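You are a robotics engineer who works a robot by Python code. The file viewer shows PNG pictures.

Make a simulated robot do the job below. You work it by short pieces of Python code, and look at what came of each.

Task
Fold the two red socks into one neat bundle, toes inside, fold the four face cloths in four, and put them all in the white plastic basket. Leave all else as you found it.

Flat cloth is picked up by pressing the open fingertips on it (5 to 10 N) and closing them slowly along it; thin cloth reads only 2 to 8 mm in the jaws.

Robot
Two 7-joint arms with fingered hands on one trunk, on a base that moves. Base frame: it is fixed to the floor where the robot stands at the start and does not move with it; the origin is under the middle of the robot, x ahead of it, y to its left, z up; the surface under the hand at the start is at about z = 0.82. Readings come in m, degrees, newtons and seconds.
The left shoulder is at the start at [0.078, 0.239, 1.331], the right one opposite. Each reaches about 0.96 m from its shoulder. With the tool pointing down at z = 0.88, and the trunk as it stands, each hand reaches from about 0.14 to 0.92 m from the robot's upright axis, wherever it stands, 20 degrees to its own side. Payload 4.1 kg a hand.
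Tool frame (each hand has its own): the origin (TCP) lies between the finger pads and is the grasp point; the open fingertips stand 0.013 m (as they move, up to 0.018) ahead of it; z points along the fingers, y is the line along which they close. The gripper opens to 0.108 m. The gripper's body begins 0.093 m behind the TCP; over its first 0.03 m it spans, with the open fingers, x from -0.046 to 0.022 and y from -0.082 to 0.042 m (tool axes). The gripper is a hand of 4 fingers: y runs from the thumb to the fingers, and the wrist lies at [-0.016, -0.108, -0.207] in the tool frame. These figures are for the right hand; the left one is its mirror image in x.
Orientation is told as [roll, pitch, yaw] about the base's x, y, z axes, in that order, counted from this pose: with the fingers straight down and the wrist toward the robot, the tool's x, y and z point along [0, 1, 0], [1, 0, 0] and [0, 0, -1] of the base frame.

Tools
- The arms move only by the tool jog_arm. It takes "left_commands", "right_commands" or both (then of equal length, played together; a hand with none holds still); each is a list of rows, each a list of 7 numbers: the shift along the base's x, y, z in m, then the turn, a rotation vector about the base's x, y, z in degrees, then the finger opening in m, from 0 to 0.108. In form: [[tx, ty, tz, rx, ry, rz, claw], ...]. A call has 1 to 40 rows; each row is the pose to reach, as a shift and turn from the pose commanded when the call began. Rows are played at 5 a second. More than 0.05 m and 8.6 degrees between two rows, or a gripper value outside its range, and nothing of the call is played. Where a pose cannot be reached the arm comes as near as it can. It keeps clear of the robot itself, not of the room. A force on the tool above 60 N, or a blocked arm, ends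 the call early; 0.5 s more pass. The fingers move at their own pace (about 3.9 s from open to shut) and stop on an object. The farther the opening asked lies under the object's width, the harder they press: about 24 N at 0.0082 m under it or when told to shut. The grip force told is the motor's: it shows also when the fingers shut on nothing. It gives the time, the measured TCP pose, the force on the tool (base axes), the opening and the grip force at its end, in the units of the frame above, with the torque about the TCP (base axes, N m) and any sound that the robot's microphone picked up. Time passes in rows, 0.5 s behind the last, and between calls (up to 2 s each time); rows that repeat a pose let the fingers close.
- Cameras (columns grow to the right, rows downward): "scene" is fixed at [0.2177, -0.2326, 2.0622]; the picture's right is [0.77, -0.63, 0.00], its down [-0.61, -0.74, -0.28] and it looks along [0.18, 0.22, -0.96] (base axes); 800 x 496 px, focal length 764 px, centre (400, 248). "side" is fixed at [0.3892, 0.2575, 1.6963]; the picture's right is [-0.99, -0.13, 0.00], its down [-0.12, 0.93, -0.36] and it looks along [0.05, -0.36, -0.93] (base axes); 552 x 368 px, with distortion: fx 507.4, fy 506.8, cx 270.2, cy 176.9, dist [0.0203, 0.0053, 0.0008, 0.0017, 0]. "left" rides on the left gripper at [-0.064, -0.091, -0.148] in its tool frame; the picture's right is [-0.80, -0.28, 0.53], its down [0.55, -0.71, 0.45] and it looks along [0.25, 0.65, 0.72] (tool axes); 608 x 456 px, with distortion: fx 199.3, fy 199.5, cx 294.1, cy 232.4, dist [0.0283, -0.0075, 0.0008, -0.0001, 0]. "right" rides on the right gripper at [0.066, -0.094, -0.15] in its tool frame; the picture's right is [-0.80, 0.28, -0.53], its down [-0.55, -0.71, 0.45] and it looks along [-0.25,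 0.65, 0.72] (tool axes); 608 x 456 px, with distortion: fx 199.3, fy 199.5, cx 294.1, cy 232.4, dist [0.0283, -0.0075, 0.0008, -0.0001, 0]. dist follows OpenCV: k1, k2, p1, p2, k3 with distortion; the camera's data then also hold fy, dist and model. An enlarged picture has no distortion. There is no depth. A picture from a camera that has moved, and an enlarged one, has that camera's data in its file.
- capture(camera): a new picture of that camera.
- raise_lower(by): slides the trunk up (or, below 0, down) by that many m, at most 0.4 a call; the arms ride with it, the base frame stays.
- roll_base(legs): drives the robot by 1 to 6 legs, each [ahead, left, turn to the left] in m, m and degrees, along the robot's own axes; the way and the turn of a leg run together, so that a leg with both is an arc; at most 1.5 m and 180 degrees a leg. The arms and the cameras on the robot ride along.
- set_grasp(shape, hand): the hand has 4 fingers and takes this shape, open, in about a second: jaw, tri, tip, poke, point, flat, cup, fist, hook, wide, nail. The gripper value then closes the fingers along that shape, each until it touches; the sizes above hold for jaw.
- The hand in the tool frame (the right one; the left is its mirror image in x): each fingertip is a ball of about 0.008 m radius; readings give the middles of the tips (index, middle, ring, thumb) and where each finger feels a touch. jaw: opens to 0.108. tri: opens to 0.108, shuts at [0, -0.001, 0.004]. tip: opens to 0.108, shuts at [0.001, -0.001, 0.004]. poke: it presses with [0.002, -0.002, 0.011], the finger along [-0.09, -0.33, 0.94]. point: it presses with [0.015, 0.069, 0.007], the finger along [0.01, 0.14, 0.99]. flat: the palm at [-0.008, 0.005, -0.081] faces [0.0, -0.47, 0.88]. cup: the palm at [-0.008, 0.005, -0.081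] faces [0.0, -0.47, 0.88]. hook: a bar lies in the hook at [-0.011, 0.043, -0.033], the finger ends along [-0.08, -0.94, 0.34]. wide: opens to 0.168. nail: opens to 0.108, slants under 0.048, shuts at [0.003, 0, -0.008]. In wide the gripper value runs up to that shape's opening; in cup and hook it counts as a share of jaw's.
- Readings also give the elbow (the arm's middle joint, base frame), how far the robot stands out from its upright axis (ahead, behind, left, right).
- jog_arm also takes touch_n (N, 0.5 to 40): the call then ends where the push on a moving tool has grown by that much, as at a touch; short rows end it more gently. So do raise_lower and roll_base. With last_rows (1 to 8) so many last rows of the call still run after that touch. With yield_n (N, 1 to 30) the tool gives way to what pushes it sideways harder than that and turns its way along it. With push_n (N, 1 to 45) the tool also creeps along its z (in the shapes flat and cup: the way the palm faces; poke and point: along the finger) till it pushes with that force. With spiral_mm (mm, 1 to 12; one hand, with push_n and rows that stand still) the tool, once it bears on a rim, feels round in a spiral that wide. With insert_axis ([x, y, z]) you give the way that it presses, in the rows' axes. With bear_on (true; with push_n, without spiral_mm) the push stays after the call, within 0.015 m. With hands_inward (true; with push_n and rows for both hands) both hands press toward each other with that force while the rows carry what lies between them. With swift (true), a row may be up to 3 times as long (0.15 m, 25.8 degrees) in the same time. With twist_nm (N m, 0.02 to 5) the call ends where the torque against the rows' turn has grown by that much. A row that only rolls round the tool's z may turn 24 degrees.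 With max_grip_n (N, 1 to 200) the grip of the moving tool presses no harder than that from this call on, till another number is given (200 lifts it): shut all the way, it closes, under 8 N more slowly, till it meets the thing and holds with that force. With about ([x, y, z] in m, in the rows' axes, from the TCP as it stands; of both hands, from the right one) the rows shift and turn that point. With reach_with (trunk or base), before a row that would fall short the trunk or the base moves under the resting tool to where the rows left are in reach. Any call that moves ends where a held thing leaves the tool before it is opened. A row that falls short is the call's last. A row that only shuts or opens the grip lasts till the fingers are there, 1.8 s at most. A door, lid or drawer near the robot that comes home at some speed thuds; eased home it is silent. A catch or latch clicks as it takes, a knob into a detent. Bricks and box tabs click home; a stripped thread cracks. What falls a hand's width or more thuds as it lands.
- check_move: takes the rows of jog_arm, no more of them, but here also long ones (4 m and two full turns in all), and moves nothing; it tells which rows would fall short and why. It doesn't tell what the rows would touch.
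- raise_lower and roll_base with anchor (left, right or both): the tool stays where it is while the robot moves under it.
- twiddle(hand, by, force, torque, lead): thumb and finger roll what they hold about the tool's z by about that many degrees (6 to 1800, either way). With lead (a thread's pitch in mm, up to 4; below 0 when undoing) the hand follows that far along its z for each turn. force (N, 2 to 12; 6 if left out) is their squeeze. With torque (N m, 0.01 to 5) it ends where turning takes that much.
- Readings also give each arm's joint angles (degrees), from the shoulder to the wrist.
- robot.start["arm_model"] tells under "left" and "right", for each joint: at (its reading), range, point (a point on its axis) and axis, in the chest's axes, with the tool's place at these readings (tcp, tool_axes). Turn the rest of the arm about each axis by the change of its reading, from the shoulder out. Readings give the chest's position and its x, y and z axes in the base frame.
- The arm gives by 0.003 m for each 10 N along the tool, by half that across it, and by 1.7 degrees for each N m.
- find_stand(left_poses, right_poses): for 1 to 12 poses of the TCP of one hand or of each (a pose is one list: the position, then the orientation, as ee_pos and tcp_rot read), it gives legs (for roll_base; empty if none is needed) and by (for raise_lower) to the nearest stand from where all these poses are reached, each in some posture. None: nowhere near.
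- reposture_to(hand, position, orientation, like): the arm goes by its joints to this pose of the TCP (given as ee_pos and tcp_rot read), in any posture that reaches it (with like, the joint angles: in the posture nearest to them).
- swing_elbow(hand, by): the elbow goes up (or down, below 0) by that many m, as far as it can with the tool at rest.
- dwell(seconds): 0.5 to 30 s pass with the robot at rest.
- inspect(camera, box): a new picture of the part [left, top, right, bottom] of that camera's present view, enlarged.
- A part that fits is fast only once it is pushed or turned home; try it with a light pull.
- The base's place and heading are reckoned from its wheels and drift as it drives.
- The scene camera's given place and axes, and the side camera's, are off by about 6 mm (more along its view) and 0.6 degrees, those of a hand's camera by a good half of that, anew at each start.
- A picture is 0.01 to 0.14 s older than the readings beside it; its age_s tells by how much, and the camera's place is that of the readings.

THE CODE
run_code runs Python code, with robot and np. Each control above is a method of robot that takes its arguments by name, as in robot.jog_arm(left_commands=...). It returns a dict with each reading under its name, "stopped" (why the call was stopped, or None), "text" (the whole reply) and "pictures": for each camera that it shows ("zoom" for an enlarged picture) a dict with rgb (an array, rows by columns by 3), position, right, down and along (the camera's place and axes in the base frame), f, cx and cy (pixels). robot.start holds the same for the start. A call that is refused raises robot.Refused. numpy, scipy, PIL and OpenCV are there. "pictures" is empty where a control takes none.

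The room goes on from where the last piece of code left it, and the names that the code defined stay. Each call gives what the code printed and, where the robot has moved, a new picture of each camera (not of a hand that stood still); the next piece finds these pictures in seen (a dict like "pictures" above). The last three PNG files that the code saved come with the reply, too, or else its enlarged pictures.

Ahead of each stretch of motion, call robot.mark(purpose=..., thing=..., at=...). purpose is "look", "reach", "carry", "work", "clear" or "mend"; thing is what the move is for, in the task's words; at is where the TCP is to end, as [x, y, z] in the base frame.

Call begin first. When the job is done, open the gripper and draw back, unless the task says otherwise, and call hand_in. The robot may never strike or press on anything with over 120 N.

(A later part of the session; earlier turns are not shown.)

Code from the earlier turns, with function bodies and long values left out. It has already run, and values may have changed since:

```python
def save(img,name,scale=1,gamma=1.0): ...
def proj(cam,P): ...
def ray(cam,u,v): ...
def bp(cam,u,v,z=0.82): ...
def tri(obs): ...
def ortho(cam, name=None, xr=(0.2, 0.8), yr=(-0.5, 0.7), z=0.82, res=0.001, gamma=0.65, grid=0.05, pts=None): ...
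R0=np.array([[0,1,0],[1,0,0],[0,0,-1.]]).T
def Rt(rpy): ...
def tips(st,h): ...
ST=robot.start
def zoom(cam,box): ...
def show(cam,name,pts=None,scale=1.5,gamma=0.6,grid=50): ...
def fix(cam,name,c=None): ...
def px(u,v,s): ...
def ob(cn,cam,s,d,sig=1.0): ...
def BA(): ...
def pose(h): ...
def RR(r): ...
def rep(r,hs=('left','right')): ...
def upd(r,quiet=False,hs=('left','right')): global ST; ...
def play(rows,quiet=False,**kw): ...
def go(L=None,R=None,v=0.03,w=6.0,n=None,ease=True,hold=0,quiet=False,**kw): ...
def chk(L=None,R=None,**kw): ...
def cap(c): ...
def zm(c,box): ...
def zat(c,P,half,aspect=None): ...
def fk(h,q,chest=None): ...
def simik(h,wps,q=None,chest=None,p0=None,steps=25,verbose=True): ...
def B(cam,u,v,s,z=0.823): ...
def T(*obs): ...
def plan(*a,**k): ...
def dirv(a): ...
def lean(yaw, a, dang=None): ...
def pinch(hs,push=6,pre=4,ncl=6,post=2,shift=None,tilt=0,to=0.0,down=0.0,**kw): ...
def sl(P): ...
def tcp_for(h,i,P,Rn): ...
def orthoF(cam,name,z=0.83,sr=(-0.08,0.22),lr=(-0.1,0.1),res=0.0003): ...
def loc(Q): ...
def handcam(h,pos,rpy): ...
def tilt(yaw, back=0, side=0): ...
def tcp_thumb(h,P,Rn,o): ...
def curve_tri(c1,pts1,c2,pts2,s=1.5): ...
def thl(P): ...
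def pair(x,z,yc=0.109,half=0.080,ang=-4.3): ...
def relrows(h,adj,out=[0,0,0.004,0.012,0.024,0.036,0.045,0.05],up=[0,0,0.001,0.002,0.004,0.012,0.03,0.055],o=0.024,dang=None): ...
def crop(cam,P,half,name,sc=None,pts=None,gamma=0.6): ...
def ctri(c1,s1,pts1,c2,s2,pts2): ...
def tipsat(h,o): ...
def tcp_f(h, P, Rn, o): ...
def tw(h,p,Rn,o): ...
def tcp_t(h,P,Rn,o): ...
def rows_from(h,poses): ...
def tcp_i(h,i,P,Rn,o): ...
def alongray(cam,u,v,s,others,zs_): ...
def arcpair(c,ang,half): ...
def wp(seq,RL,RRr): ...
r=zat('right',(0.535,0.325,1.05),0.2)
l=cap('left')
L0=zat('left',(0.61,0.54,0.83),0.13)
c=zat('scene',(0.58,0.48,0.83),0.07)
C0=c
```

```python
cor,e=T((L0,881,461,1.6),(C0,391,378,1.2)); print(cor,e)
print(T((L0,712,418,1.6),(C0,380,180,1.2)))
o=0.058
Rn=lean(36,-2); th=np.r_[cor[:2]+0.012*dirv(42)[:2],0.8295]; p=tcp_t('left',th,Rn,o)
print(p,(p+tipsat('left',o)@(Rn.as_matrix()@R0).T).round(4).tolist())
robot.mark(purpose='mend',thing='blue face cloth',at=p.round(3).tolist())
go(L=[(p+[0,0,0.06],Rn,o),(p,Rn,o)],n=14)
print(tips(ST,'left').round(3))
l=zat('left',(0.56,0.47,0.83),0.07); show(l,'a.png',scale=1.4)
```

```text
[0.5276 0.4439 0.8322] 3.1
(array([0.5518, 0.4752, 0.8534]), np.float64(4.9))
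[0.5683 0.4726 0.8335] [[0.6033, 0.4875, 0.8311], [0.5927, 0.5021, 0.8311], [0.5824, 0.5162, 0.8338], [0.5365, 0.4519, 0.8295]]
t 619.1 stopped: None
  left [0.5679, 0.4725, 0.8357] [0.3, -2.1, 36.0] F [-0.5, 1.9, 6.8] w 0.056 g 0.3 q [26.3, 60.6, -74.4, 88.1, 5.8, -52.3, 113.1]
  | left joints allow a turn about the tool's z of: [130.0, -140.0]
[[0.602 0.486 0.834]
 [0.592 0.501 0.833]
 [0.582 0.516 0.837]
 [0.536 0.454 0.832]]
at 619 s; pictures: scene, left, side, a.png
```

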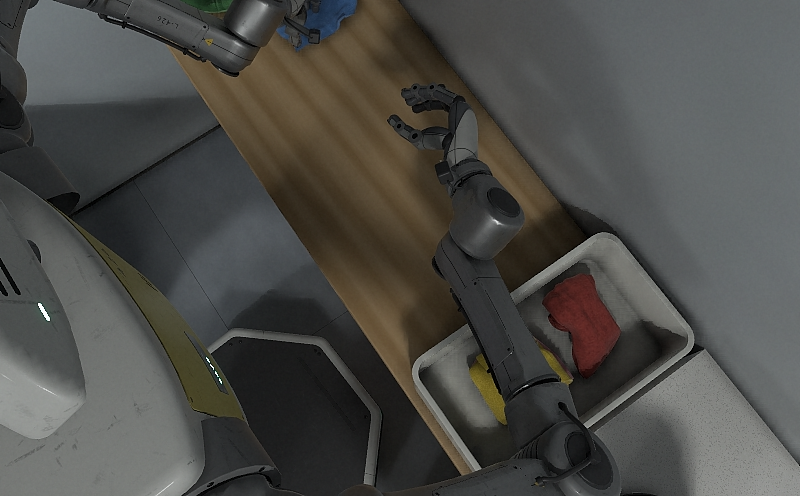

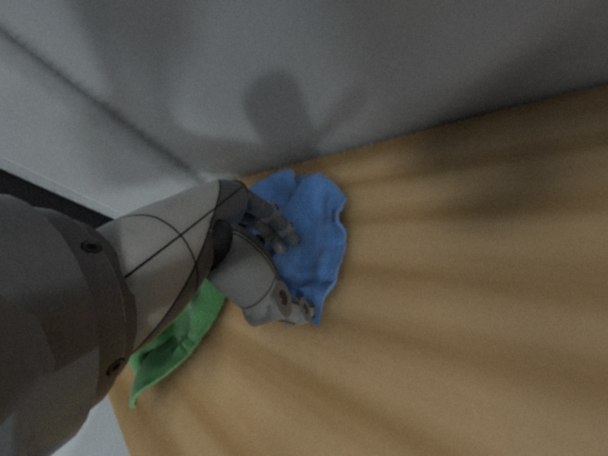

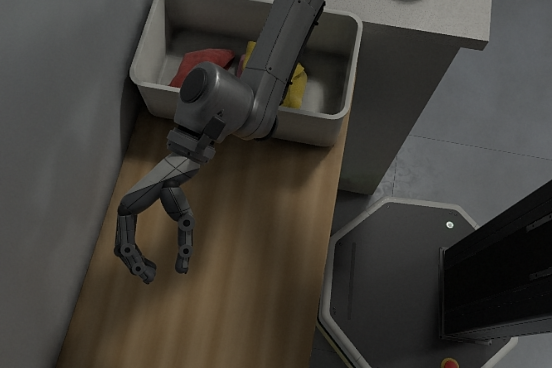

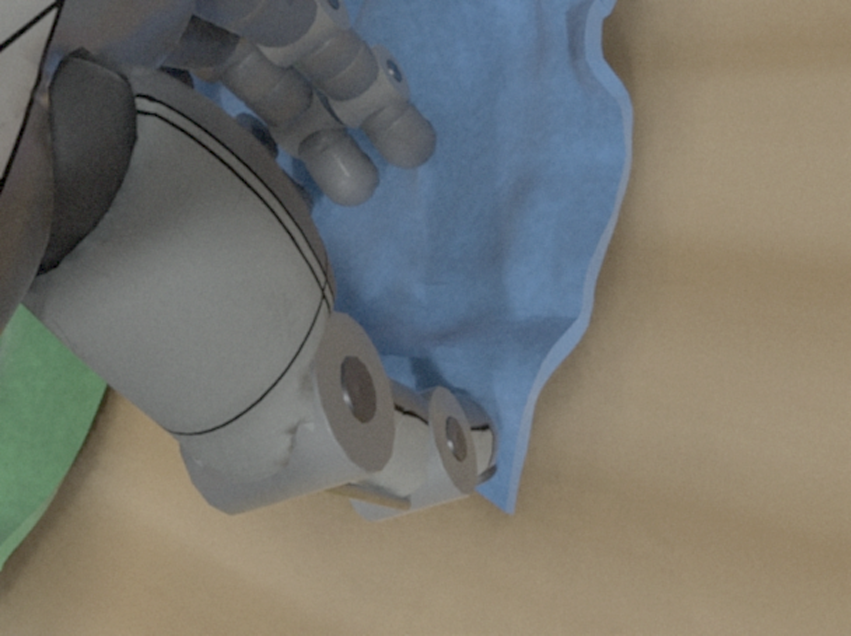

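```python
pinch(['left'],push=8,pre=1,ncl=12,post=2,tilt=-2)
print(tips(ST,'left').round(3),ST.get('left_touch'))
l=zat('left',(0.56,0.47,0.83),0.07); show(l,'a.png',scale=1.4)
r=zat('right',(0.565,0.47,0.84),0.06); show(r,'b.png',scale=1.4)
```

```text
t 622.6 stopped: None
  left [0.5679, 0.4724, 0.8333] [-0.2, -4.2, 36.0] F [-2.6, 0.8, 10.7] w 0.0063 g 24.4 q [25.0, 59.8, -73.5, 87.3, 2.0, -52.5, 115.1]
  | left_mean force: [-2.12, 0.97, 10.16]
  | right_mean force: [-4.02, 1.18, 1.85]
  | left joints allow a turn about the tool's z of: [140.0, -140.0]
[[0.583 0.472 0.83 ]
 [0.567 0.484 0.833]
 [0.559 0.499 0.833]
 [0.574 0.472 0.837]] None
at 623 s; pictures: scene, left, side, a.png, b.png
```

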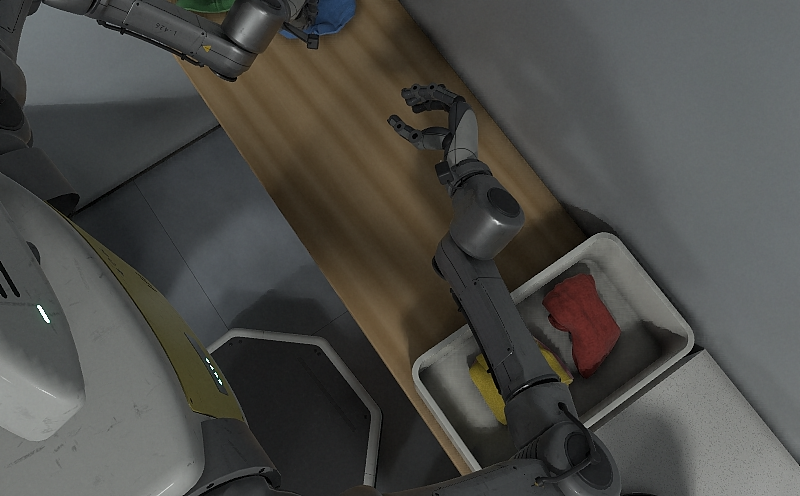

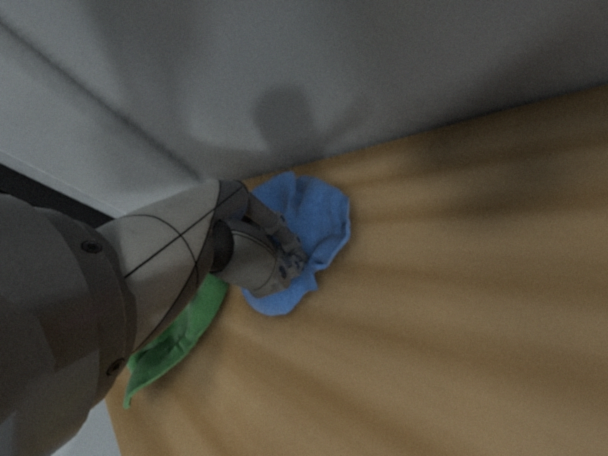

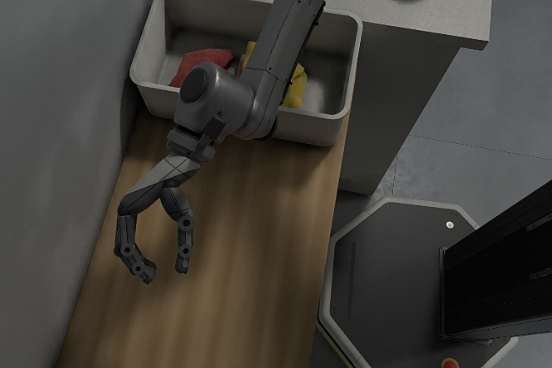

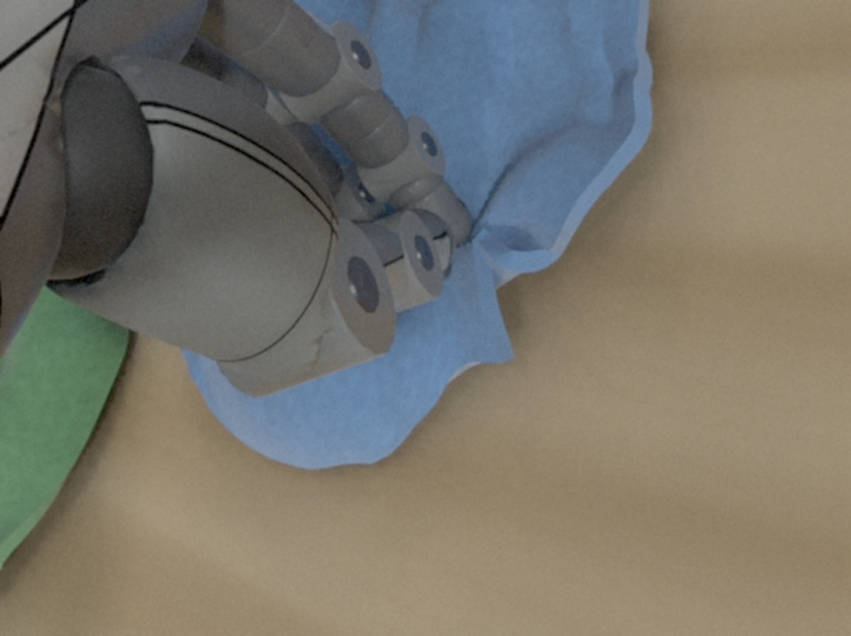

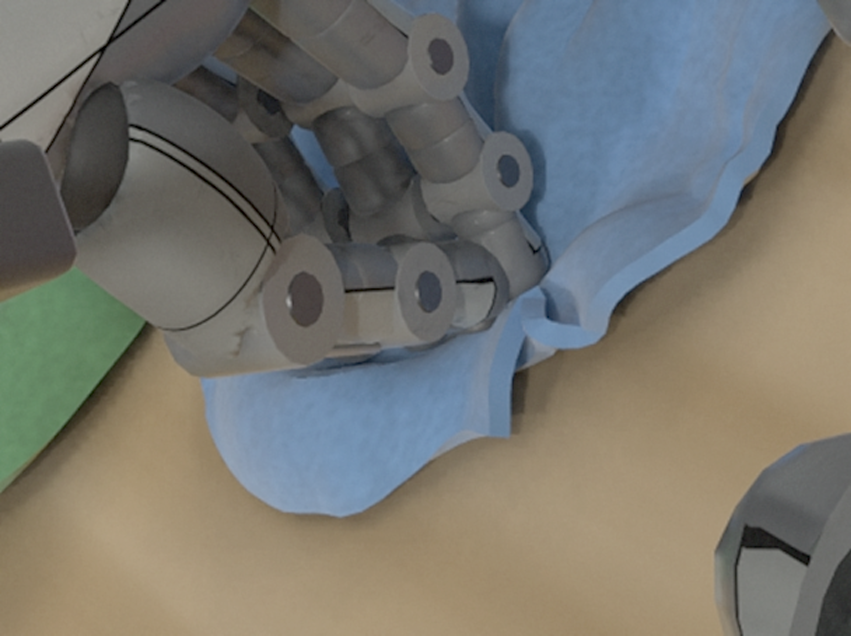

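```python
p0=pose('left')[0]
go(L=[(p0+[0,0,0.012],lean(36,-3),0.0),(p0+[0.008,0.008,0.04],lean(38,-2),0.04),(p0+[0.018,0.018,0.05],lean(40,-2),0.085)],n=12)
L0=zat('left',(0.60,0.50,0.83),0.11); show(L0,'a.png',scale=1.5)
R1=zat('right',(0.60,0.50,0.84),0.1); show(R1,'b.png',scale=1.5)
ortho(L0,'c.png',xr=(0.48,0.78),yr=(0.40,0.74),z=0.825,res=0.0004,grid=0.02)
```

```text
t 625.5 stopped: None
  left [0.5862, 0.4898, 0.88] [0.0, -1.6, 40.0] F [-0.2, 0.0, 0.6] w 0.0479 g 0.0 q [28.6, 64.1, -71.4, 92.2, 13.1, -56.3, 110.2]
  | left joints allow a turn about the tool's z of: [140.0, -130.0]
at 626 s; pictures: scene, left, side, a.png, b.png, c.png
```

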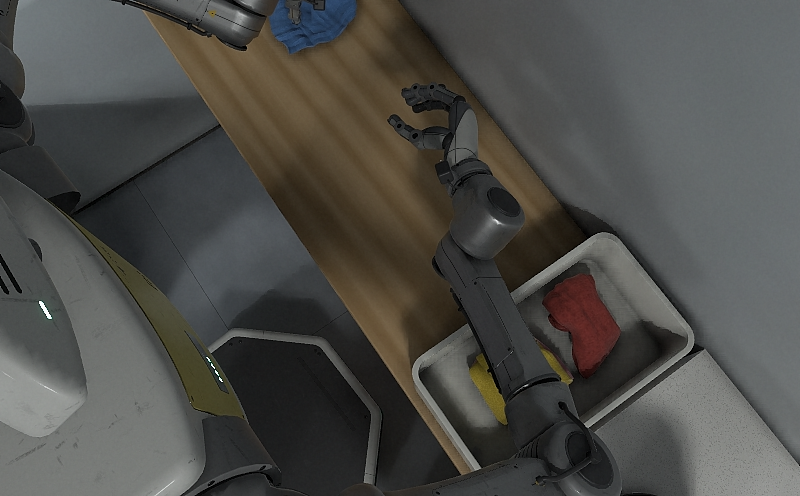

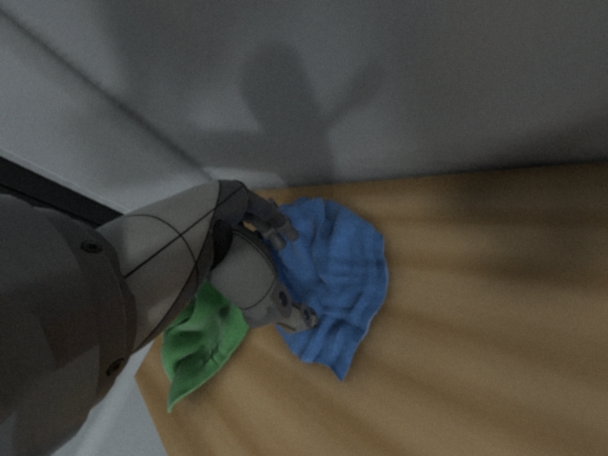

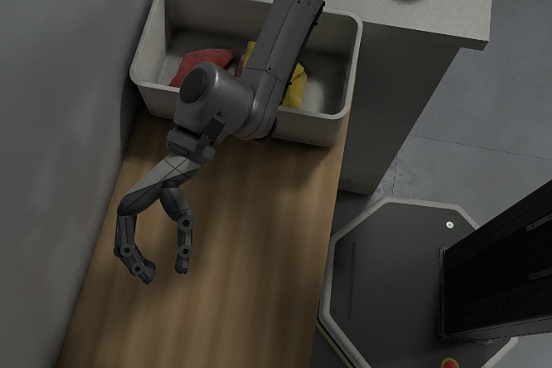

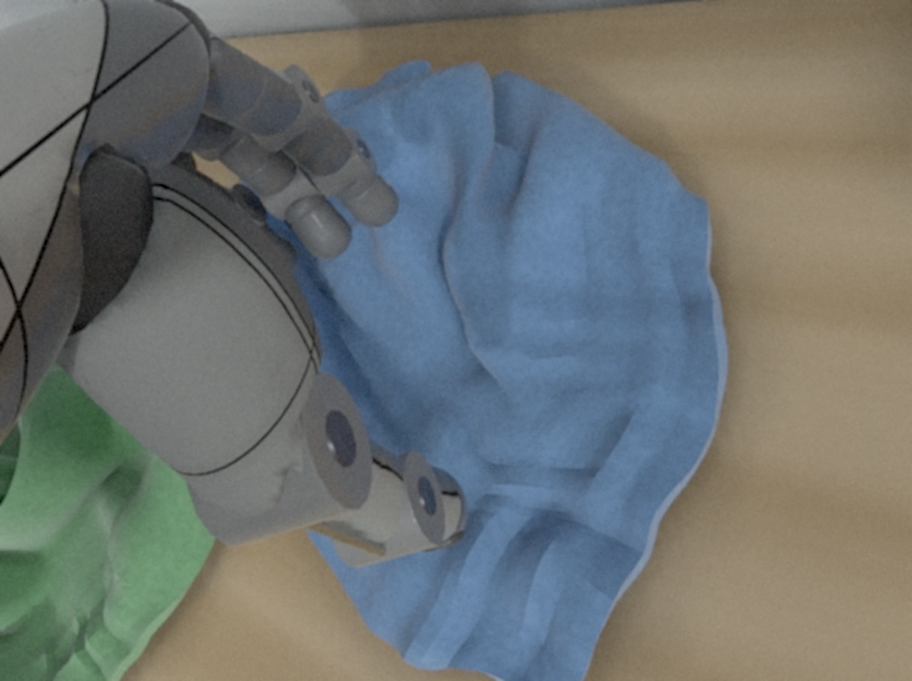

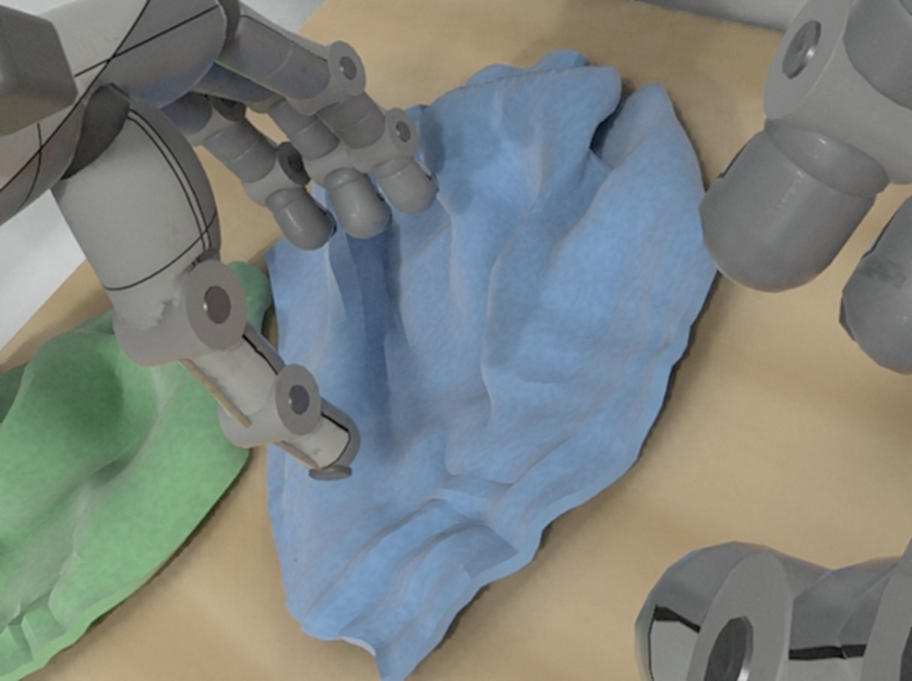

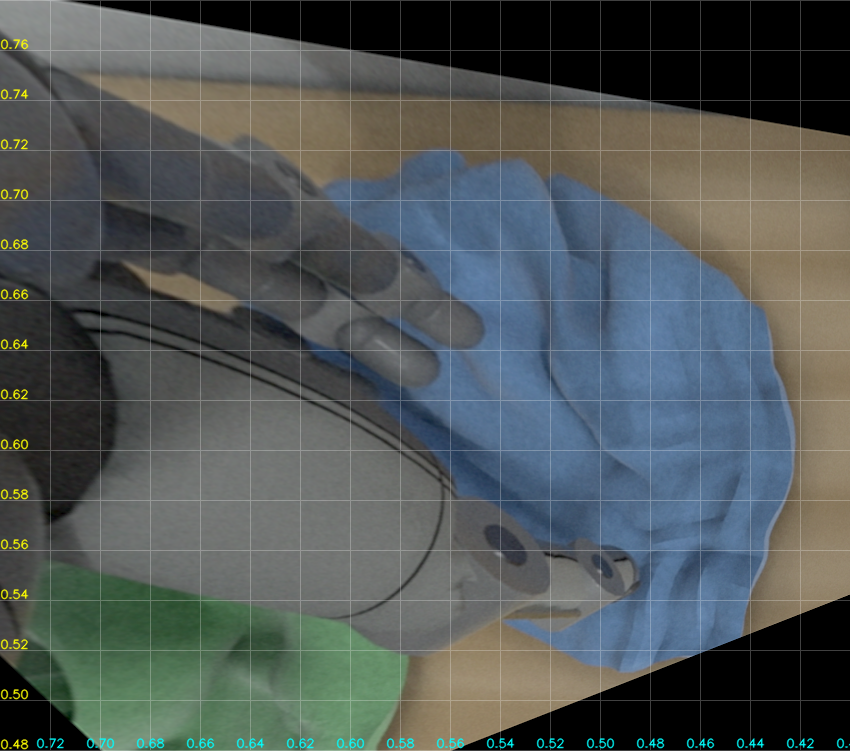

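```python
c=zat('scene',(0.55,0.46,0.83),0.07); show(c,'c.png',scale=1.2); C0=c
cor=B(seen['scene'],291,55,1.0,0.826); print(cor)
o=0.085
Rn=lean(42,-3.5); th=np.r_[cor[:2]+0.024*dirv(45)[:2],0.8295]; p=tcp_t('left',th,Rn,o)
print(p,(p+tipsat('left',o)@(Rn.as_matrix()@R0).T).round(4).tolist())
go(L=[(p+[0,0,0.02],Rn,o),(p,Rn,o)],n=6)
print(tips(ST,'left').round(3))
pinch(['left'],push=8,pre=1,ncl=17,post=2,tilt=-4)
print(tips(ST,'left').round(3),ST.get('left_touch'))
l=zat('left',p,0.07); show(l,'a.png',scale=1.4)
r=zat('right',p,0.06); show(r,'b.png',scale=1.4)
```

```text
[0.5295 0.4603 0.826 ]
[0.5859 0.5101 0.8353] [[0.6292, 0.5377, 0.8347], [0.6172, 0.5511, 0.8347], [0.6053, 0.5639, 0.8374], [0.5465, 0.4773, 0.8295]]
t 627.6 stopped: None
  left [0.5856, 0.5107, 0.8367] [0.4, -3.4, 42.1] F [-0.1, 0.5, 4.5] w 0.0861 g 0.1 q [26.9, 59.7, -72.2, 82.8, 8.7, -52.5, 113.4]
  | left joints allow a turn about the tool's z of: [120.0, -110.0]
[[0.629 0.537 0.835]
 [0.617 0.55  0.835]
 [0.603 0.564 0.84 ]
 [0.545 0.482 0.831]]
t 632.1 stopped: None
  left [0.5853, 0.5096, 0.8362] [0.3, -7.5, 42.0] F [-1.8, -1.7, 8.0] w 0.0 g 24.3 q [25.1, 58.6, -71.2, 82.3, 2.1, -54.2, 116.8]
  | left_mean force: [-1.03, -1.64, 7.65]
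  | right_mean force: [-4.32, -0.82, 1.08]
  | left joints allow a turn about the tool's z of: [130.0, -120.0]
[[0.596 0.507 0.832]
 [0.583 0.519 0.833]
 [0.567 0.532 0.835]
 [0.576 0.502 0.83 ]] None
at 632 s; pictures: scene, left, side, c.png, a.png, b.png
```

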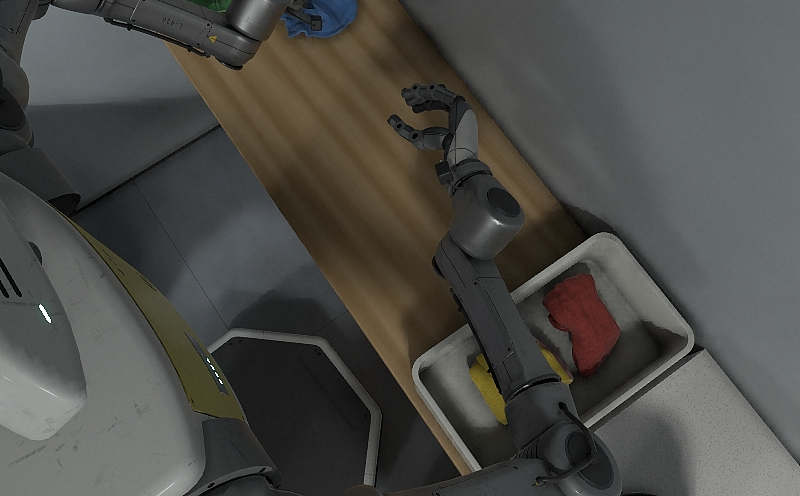

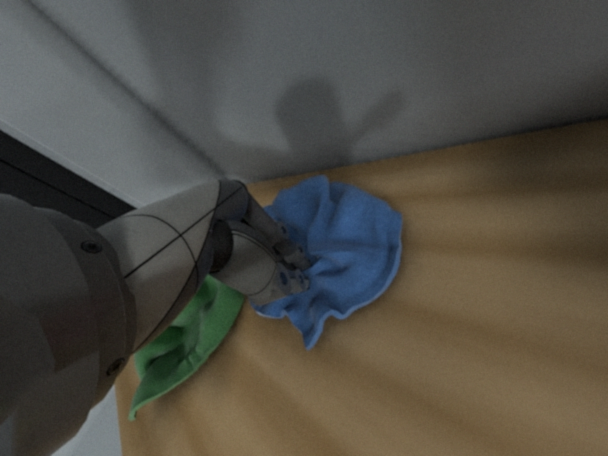

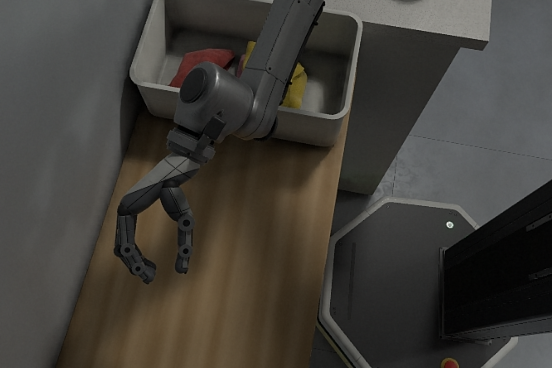

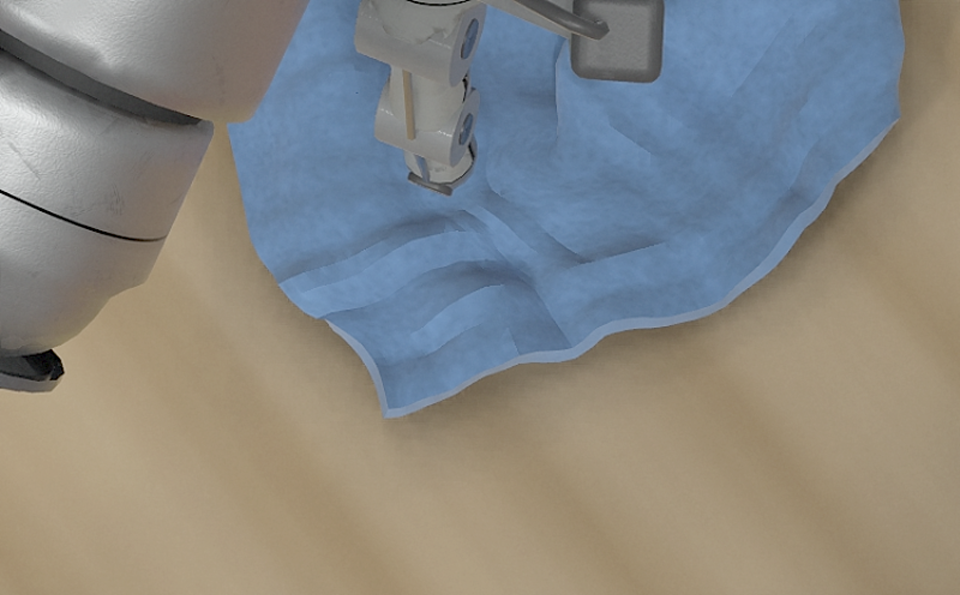

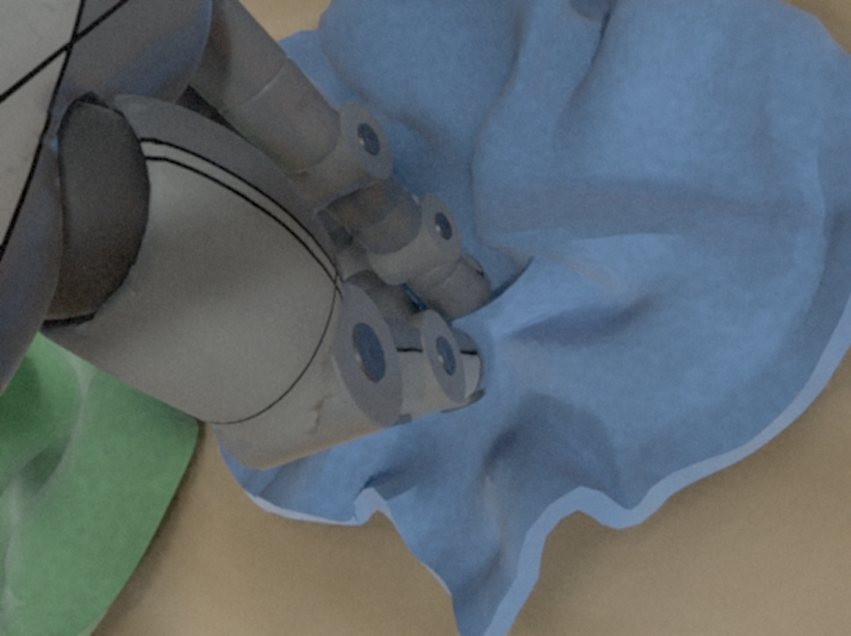

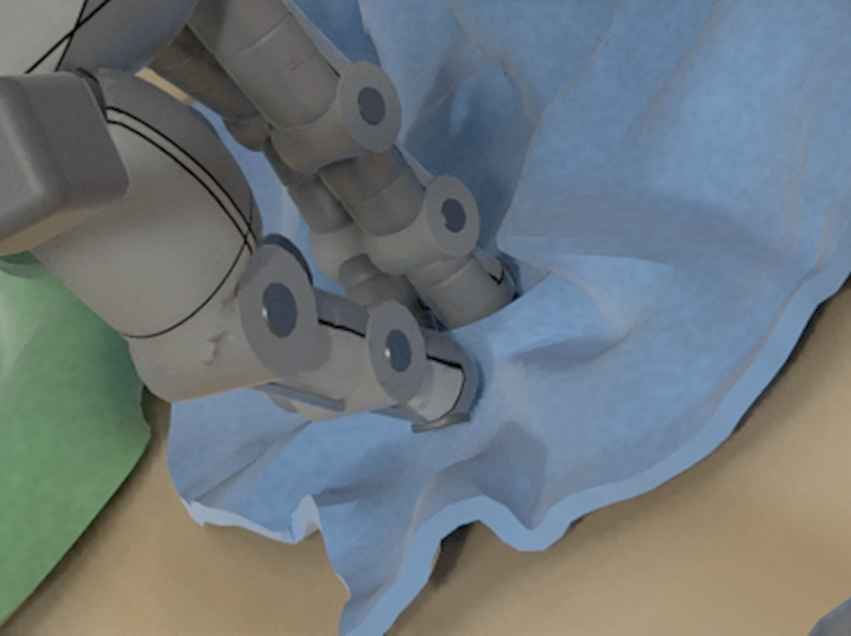

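```python
for o in (0.108,0.09,0.08,0.07,0.06,0.05,0.04,0.03,0.02,0.01,0.0):
    t=tipsat('left',o); f=(t[0]+t[1])/2; th=t[3]
    a=np.degrees(np.arctan2(th[2]-f[2],f[1]-th[1]))
    print(o,t.round(4).tolist(),'level lean %.1f'%a)
print(np.array(ST['left_fingertips']), ST['left_width'])
```

```text
0.108 [[-0.0085, 0.062, 0.0037], [0.0095, 0.062, 0.0037], [0.027, 0.062, 0.001], [0.002, -0.063, 0.0027]] level lean -0.5
0.09 [[-0.0085, 0.053, 0.0037], [0.0095, 0.053, 0.0037], [0.027, 0.053, 0.001], [0.002, -0.054, 0.0027]] level lean -0.5
0.08 [[-0.0085, 0.048, 0.0037], [0.0095, 0.048, 0.0037], [0.027, 0.048, 0.001], [0.002, -0.049, 0.0027]] level lean -0.6
0.07 [[-0.0085, 0.043, 0.0037], [0.0095, 0.043, 0.0037], [0.027, 0.043, 0.001], [0.002, -0.044, 0.0027]] level lean -0.7
0.06 [[-0.0085, 0.038, 0.0037], [0.0095, 0.038, 0.0037], [0.027, 0.038, 0.001], [0.002, -0.039, 0.0027]] level lean -0.7
0.05 [[-0.0085, 0.033, 0.0037], [0.0095, 0.033, 0.0037], [0.027, 0.033, 0.001], [0.002, -0.034, 0.0027]] level lean -0.9
0.04 [[-0.0085, 0.028, 0.0037], [0.0095, 0.028, 0.0037], [0.027, 0.028, 0.001], [0.002, -0.029, 0.0027]] level lean -1.0
0.03 [[-0.0085, 0.023, 0.0037], [0.0095, 0.023, 0.0037], [0.027, 0.023, 0.001], [0.002, -0.024, 0.0027]] level lean -1.2
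0.02 [[-0.0085, 0.018, 0.0037], [0.0095, 0.018, 0.0037], [0.027, 0.018, 0.001], [0.002, -0.019, 0.0027]] level lean -1.5
0.01 [[-0.0085, 0.013, 0.0037], [0.0095, 0.013, 0.0037], [0.027, 0.013, 0.001], [0.002, -0.014, 0.0027]] level lean -2.1
0.0 [[-0.0085, 0.008, 0.0037], [0.0095, 0.008, 0.0037], [0.027, 0.008, 0.001], [0.002, -0.009, 0.0027]] level lean -3.4
[[-0.009   0.0052  0.0053]
 [ 0.0088  0.0045  0.0039]
 [ 0.0287  0.0009  0.0013]
 [ 0.0001 -0.0125  0.0044]] 0.0
at 632 s; pictures: none, as the robot has not moved
```

```python
o=0.072
Rn=lean(42,-0.6); p=np.array([0.579,0.503,0.833]); p0=pose('left')[0]
print((p+tipsat('left',o)@(Rn.as_matrix()@R0).T).round(4).tolist())
poses=[(p0+[0,0,0.006],lean(42,-7),0.008),(p0+[0,0,0.016],lean(42,-6),0.016)]
for i,oo in enumerate(np.linspace(0.024,o,8)):
    s=(i+1)/8; poses.append((p0+(p-p0)*s*[1,1,0]+[0,0,0.026],lean(42,-6+5.4*s),oo))
poses+=[(p+[0,0,0.026],Rn,o),(p+[0,0,0.018],Rn,o),(p+[0,0,0.009],Rn,o),(p+[0,0,0.003],Rn,o),(p,Rn,o)]
play({'left':rows_from('left',poses)})
print(tips(ST,'left').round(4), ST['left_ft_torque'])
l=zat('left',p,0.08); show(l,'a.png',scale=1.4)
r=zat('right',p,0.07); show(r,'b.png',scale=1.4)
```

```text
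[[0.6174, 0.5261, 0.8298], [0.6054, 0.5395, 0.8298], [0.5936, 0.5525, 0.8325], [0.5442, 0.4744, 0.8298]]
t 635.7 stopped: None
  left [0.5799, 0.5039, 0.8345] [-0.1, -0.9, 41.9] F [-0.3, -1.2, 10.3] w 0.0728 g 0.1 q [26.8, 60.0, -71.9, 83.6, 11.5, -51.7, 111.8]
  | left joints allow a turn about the tool's z of: [110.0, -110.0]
[[0.6179 0.5262 0.8301]
 [0.6056 0.5402 0.8306]
 [0.5934 0.5549 0.8346]
 [0.5444 0.4774 0.8309]] [0.18, 0.08, 0.03]
at 636 s; pictures: scene, left, side, a.png, b.png
```

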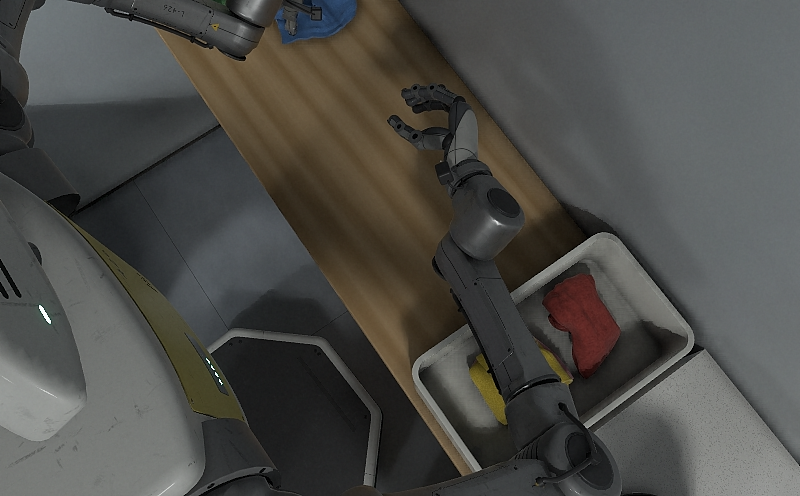

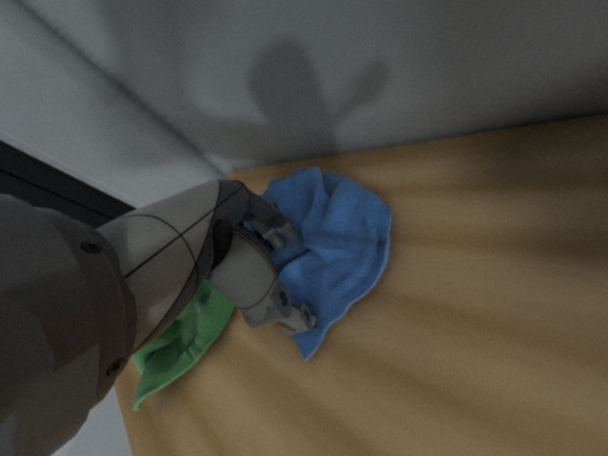

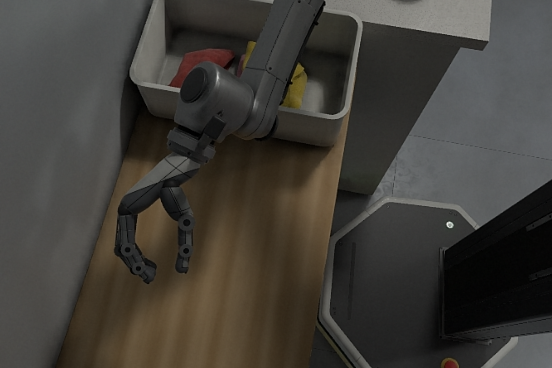

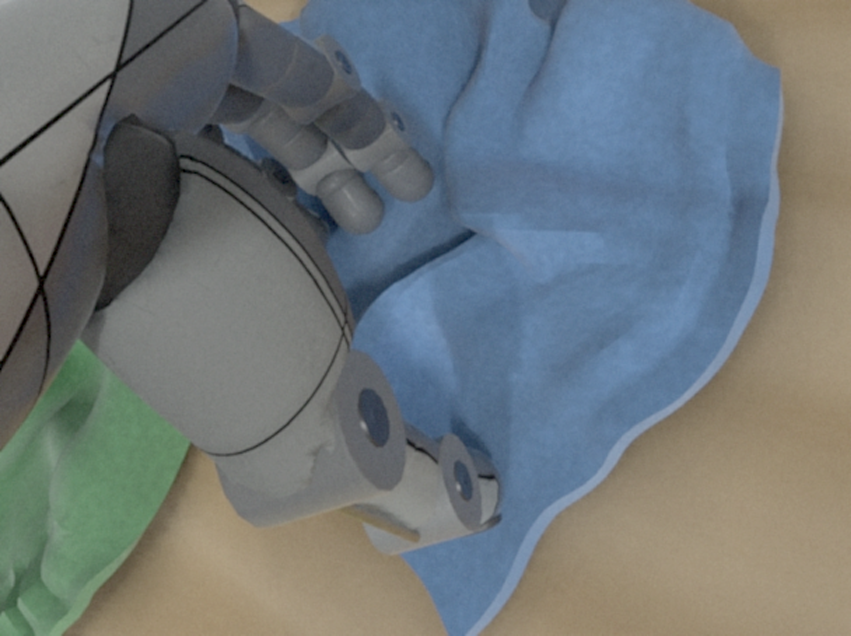

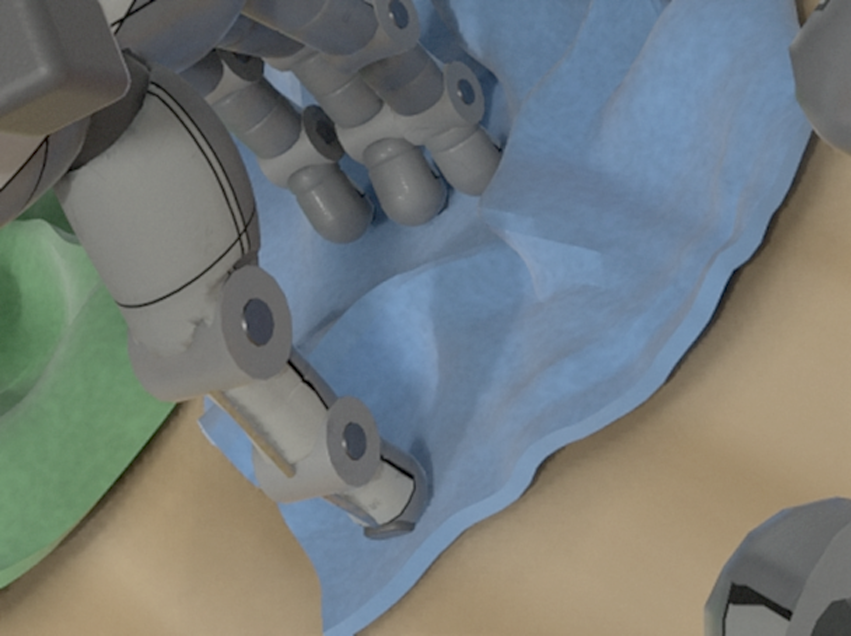

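```python
pinch(['left'],push=9,pre=1,ncl=15,post=2,tilt=-1)
print(tips(ST,'left').round(4),ST.get('left_touch'))
l=zat('left',p,0.07); show(l,'a.png',scale=1.4)
r=zat('right',p,0.06); show(r,'b.png',scale=1.4)
```

```text
t 639.8 stopped: None
  left [0.5806, 0.505, 0.8334] [-0.1, -2.0, 42.0] F [-0.5, -0.1, 10.6] w 0.0119 g 24.0 q [26.3, 59.6, -71.6, 83.2, 9.8, -51.9, 112.7]
  | left_mean force: [-0.6, 0.08, 10.13]
  | right_mean force: [-3.8, 0.82, -0.91]
  | left joints allow a turn about the tool's z of: [120.0, -110.0]
[[0.597  0.5071 0.8293]
 [0.584  0.5212 0.8306]
 [0.5693 0.5313 0.8323]
 [0.5788 0.5013 0.8334]] None
at 640 s; pictures: scene, left, side, a.png, b.png
```

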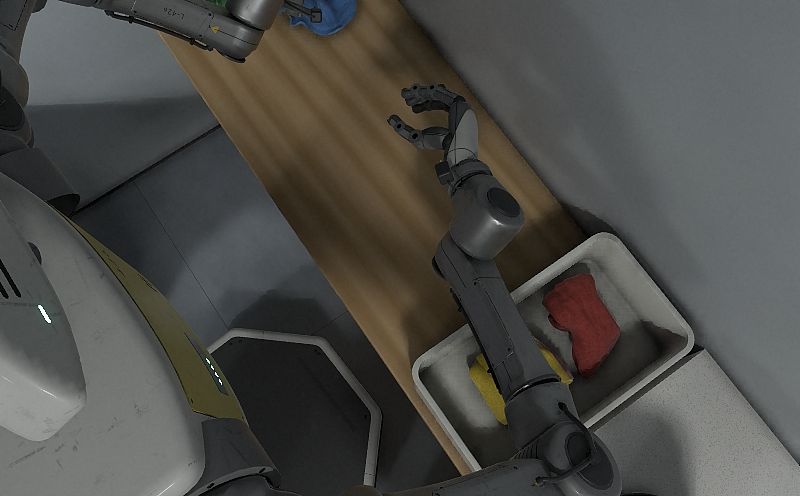

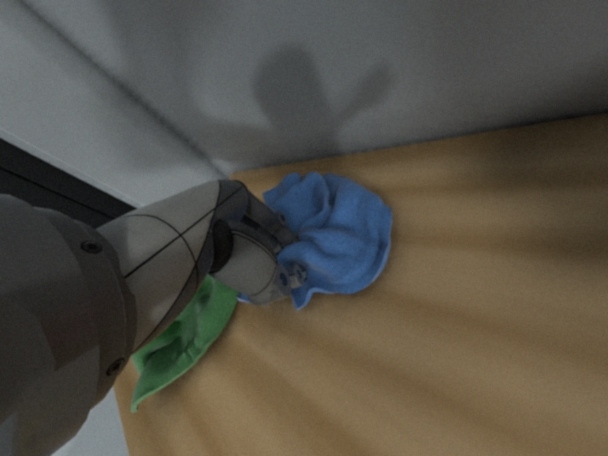

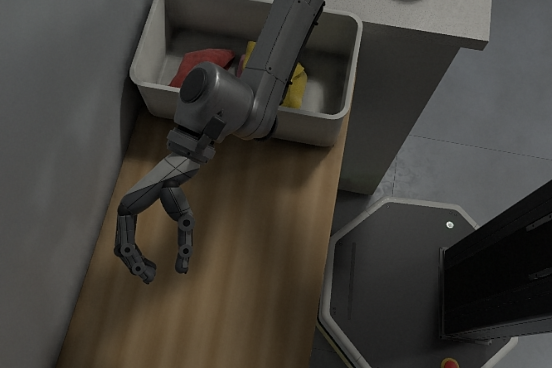

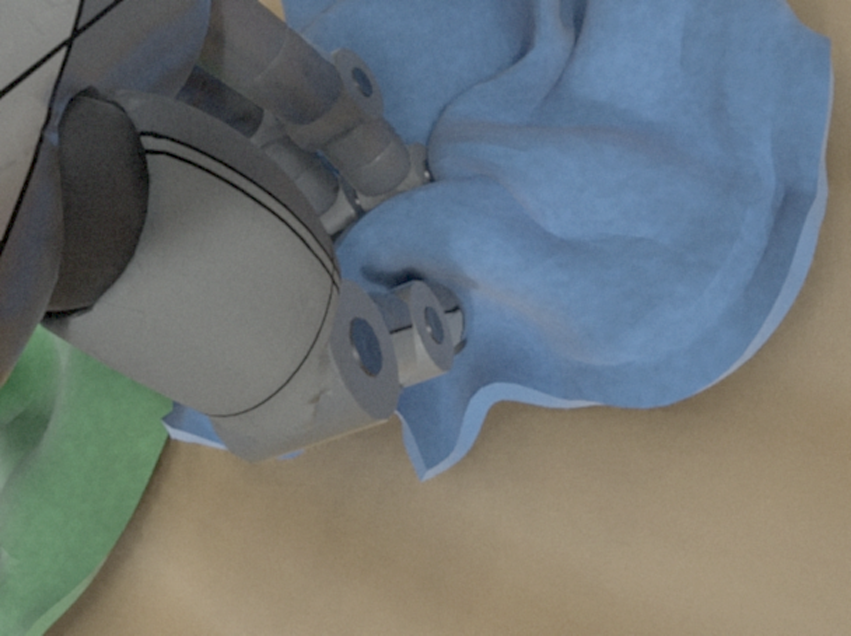

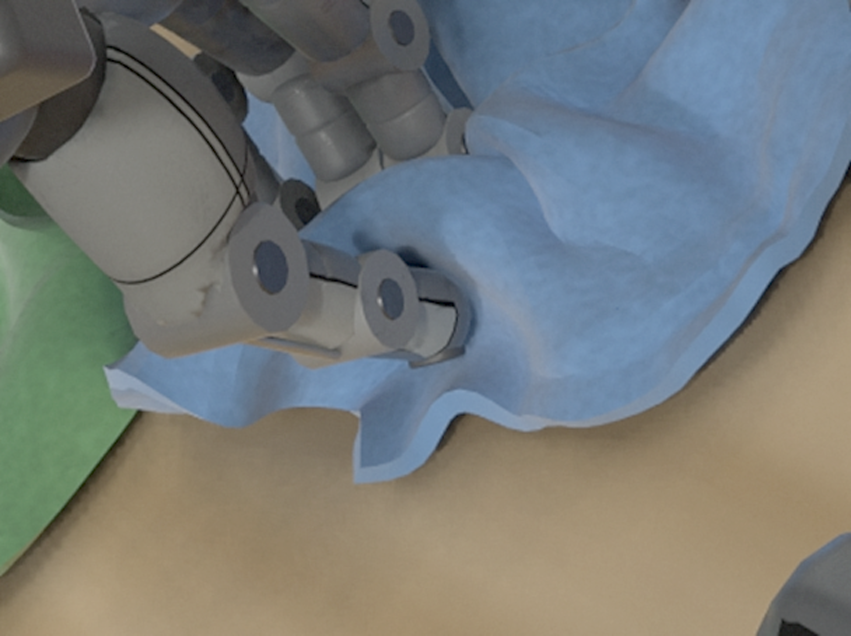

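```python
robot.mark(purpose='carry',thing='blue face cloth',at=[0.535,0.325,1.18])
go(L=[((0.581,0.504,0.87),lean(40,-2),0),((0.578,0.49,1.0),lean(10,0),0),((0.555,0.42,1.14),tilt(-45,2,-4),0),((0.535,0.325,1.18),tilt(-90,2,-6),0)],v=0.026,w=6)
r=zat('right',(0.535,0.325,1.05),0.18); show(r,'a.png',scale=1.5); R1=r
c=zat('scene',(0.535,0.325,1.0),0.16); show(c,'b.png',scale=1.2); C1=c
l=cap('left'); show(l,'c.png',scale=1.5); L1=l
```

```text
t 645.3 stopped: None
  left [0.534, 0.3243, 1.177] [6.0, 2.2, -90.0] F [-0.3, -0.8, 0.9] w 0.0091 g 24.2 q [75.2, 88.4, -81.5, 118.5, 122.1, -48.5, -60.1]
  | left joints allow a turn about the tool's z of: [160.0, -30.0]
at 647 s; pictures: scene, left, side, a.png, b.png, c.png
```

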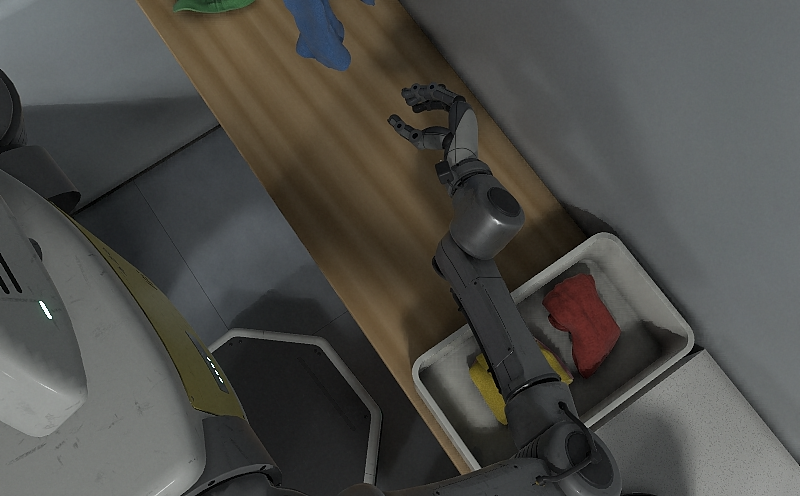

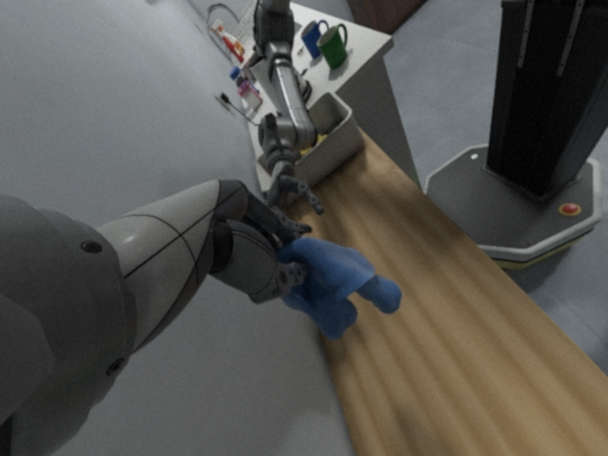

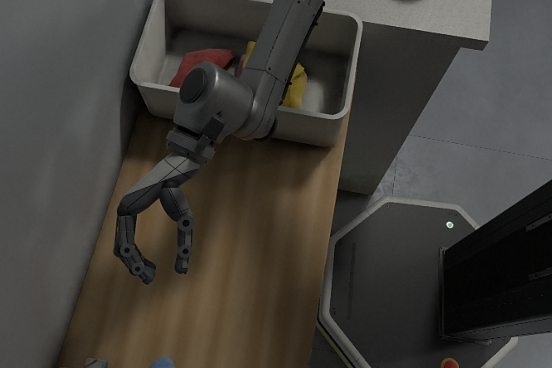

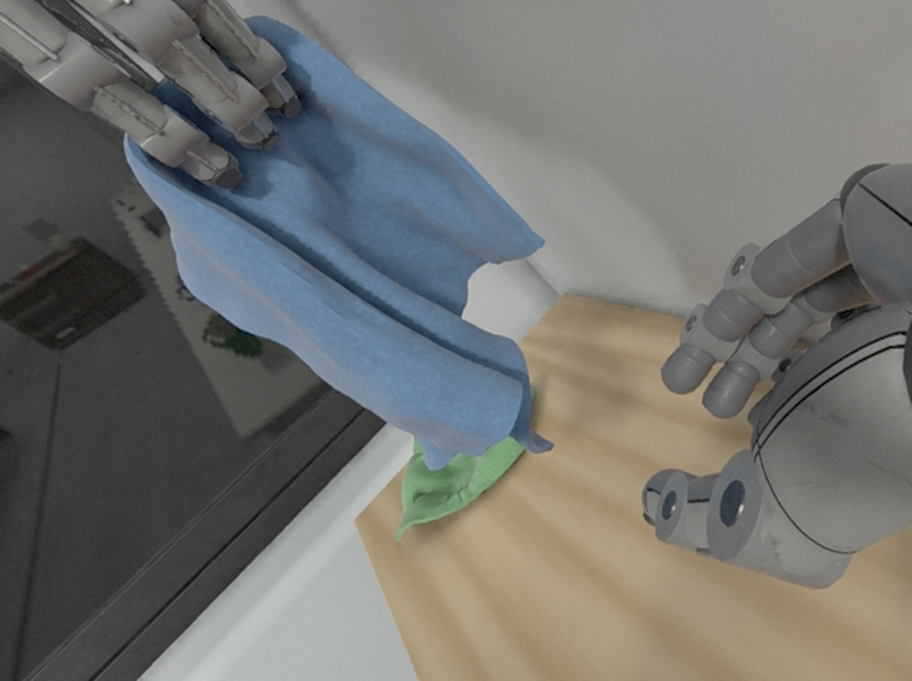

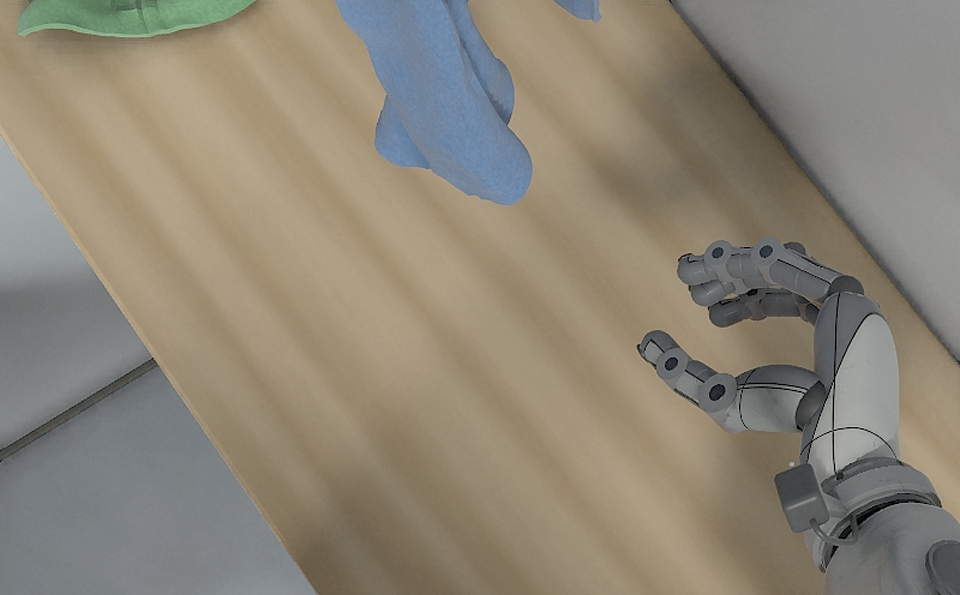

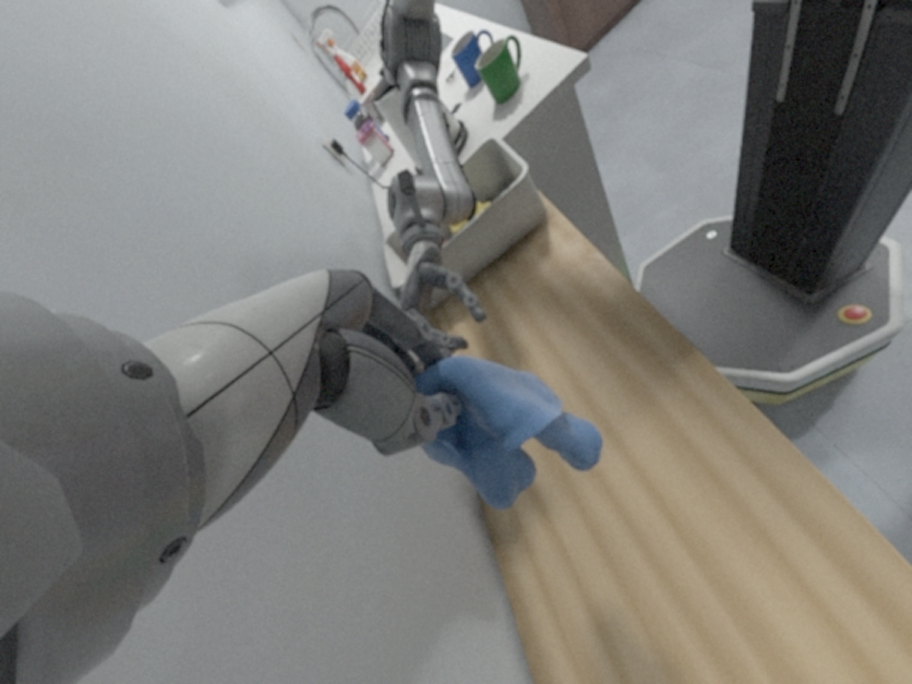

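```python
print(T((R1,543,243,1.5),(C1,598,20,1.2)))
R2=zat('right',(0.57,0.32,1.02),0.09); show(R2,'a.png',scale=1.5)
C2=zat('scene',(0.57,0.32,1.02),0.08); show(C2,'b.png',scale=1.2)
L2=zat('left',(0.55,0.32,1.05),0.13); show(L2,'c.png',scale=1.5)
```

```text
(array([0.6023, 0.3042, 1.0569]), np.float64(0.6))
at 647 s; pictures: a.png, b.png, c.png
```

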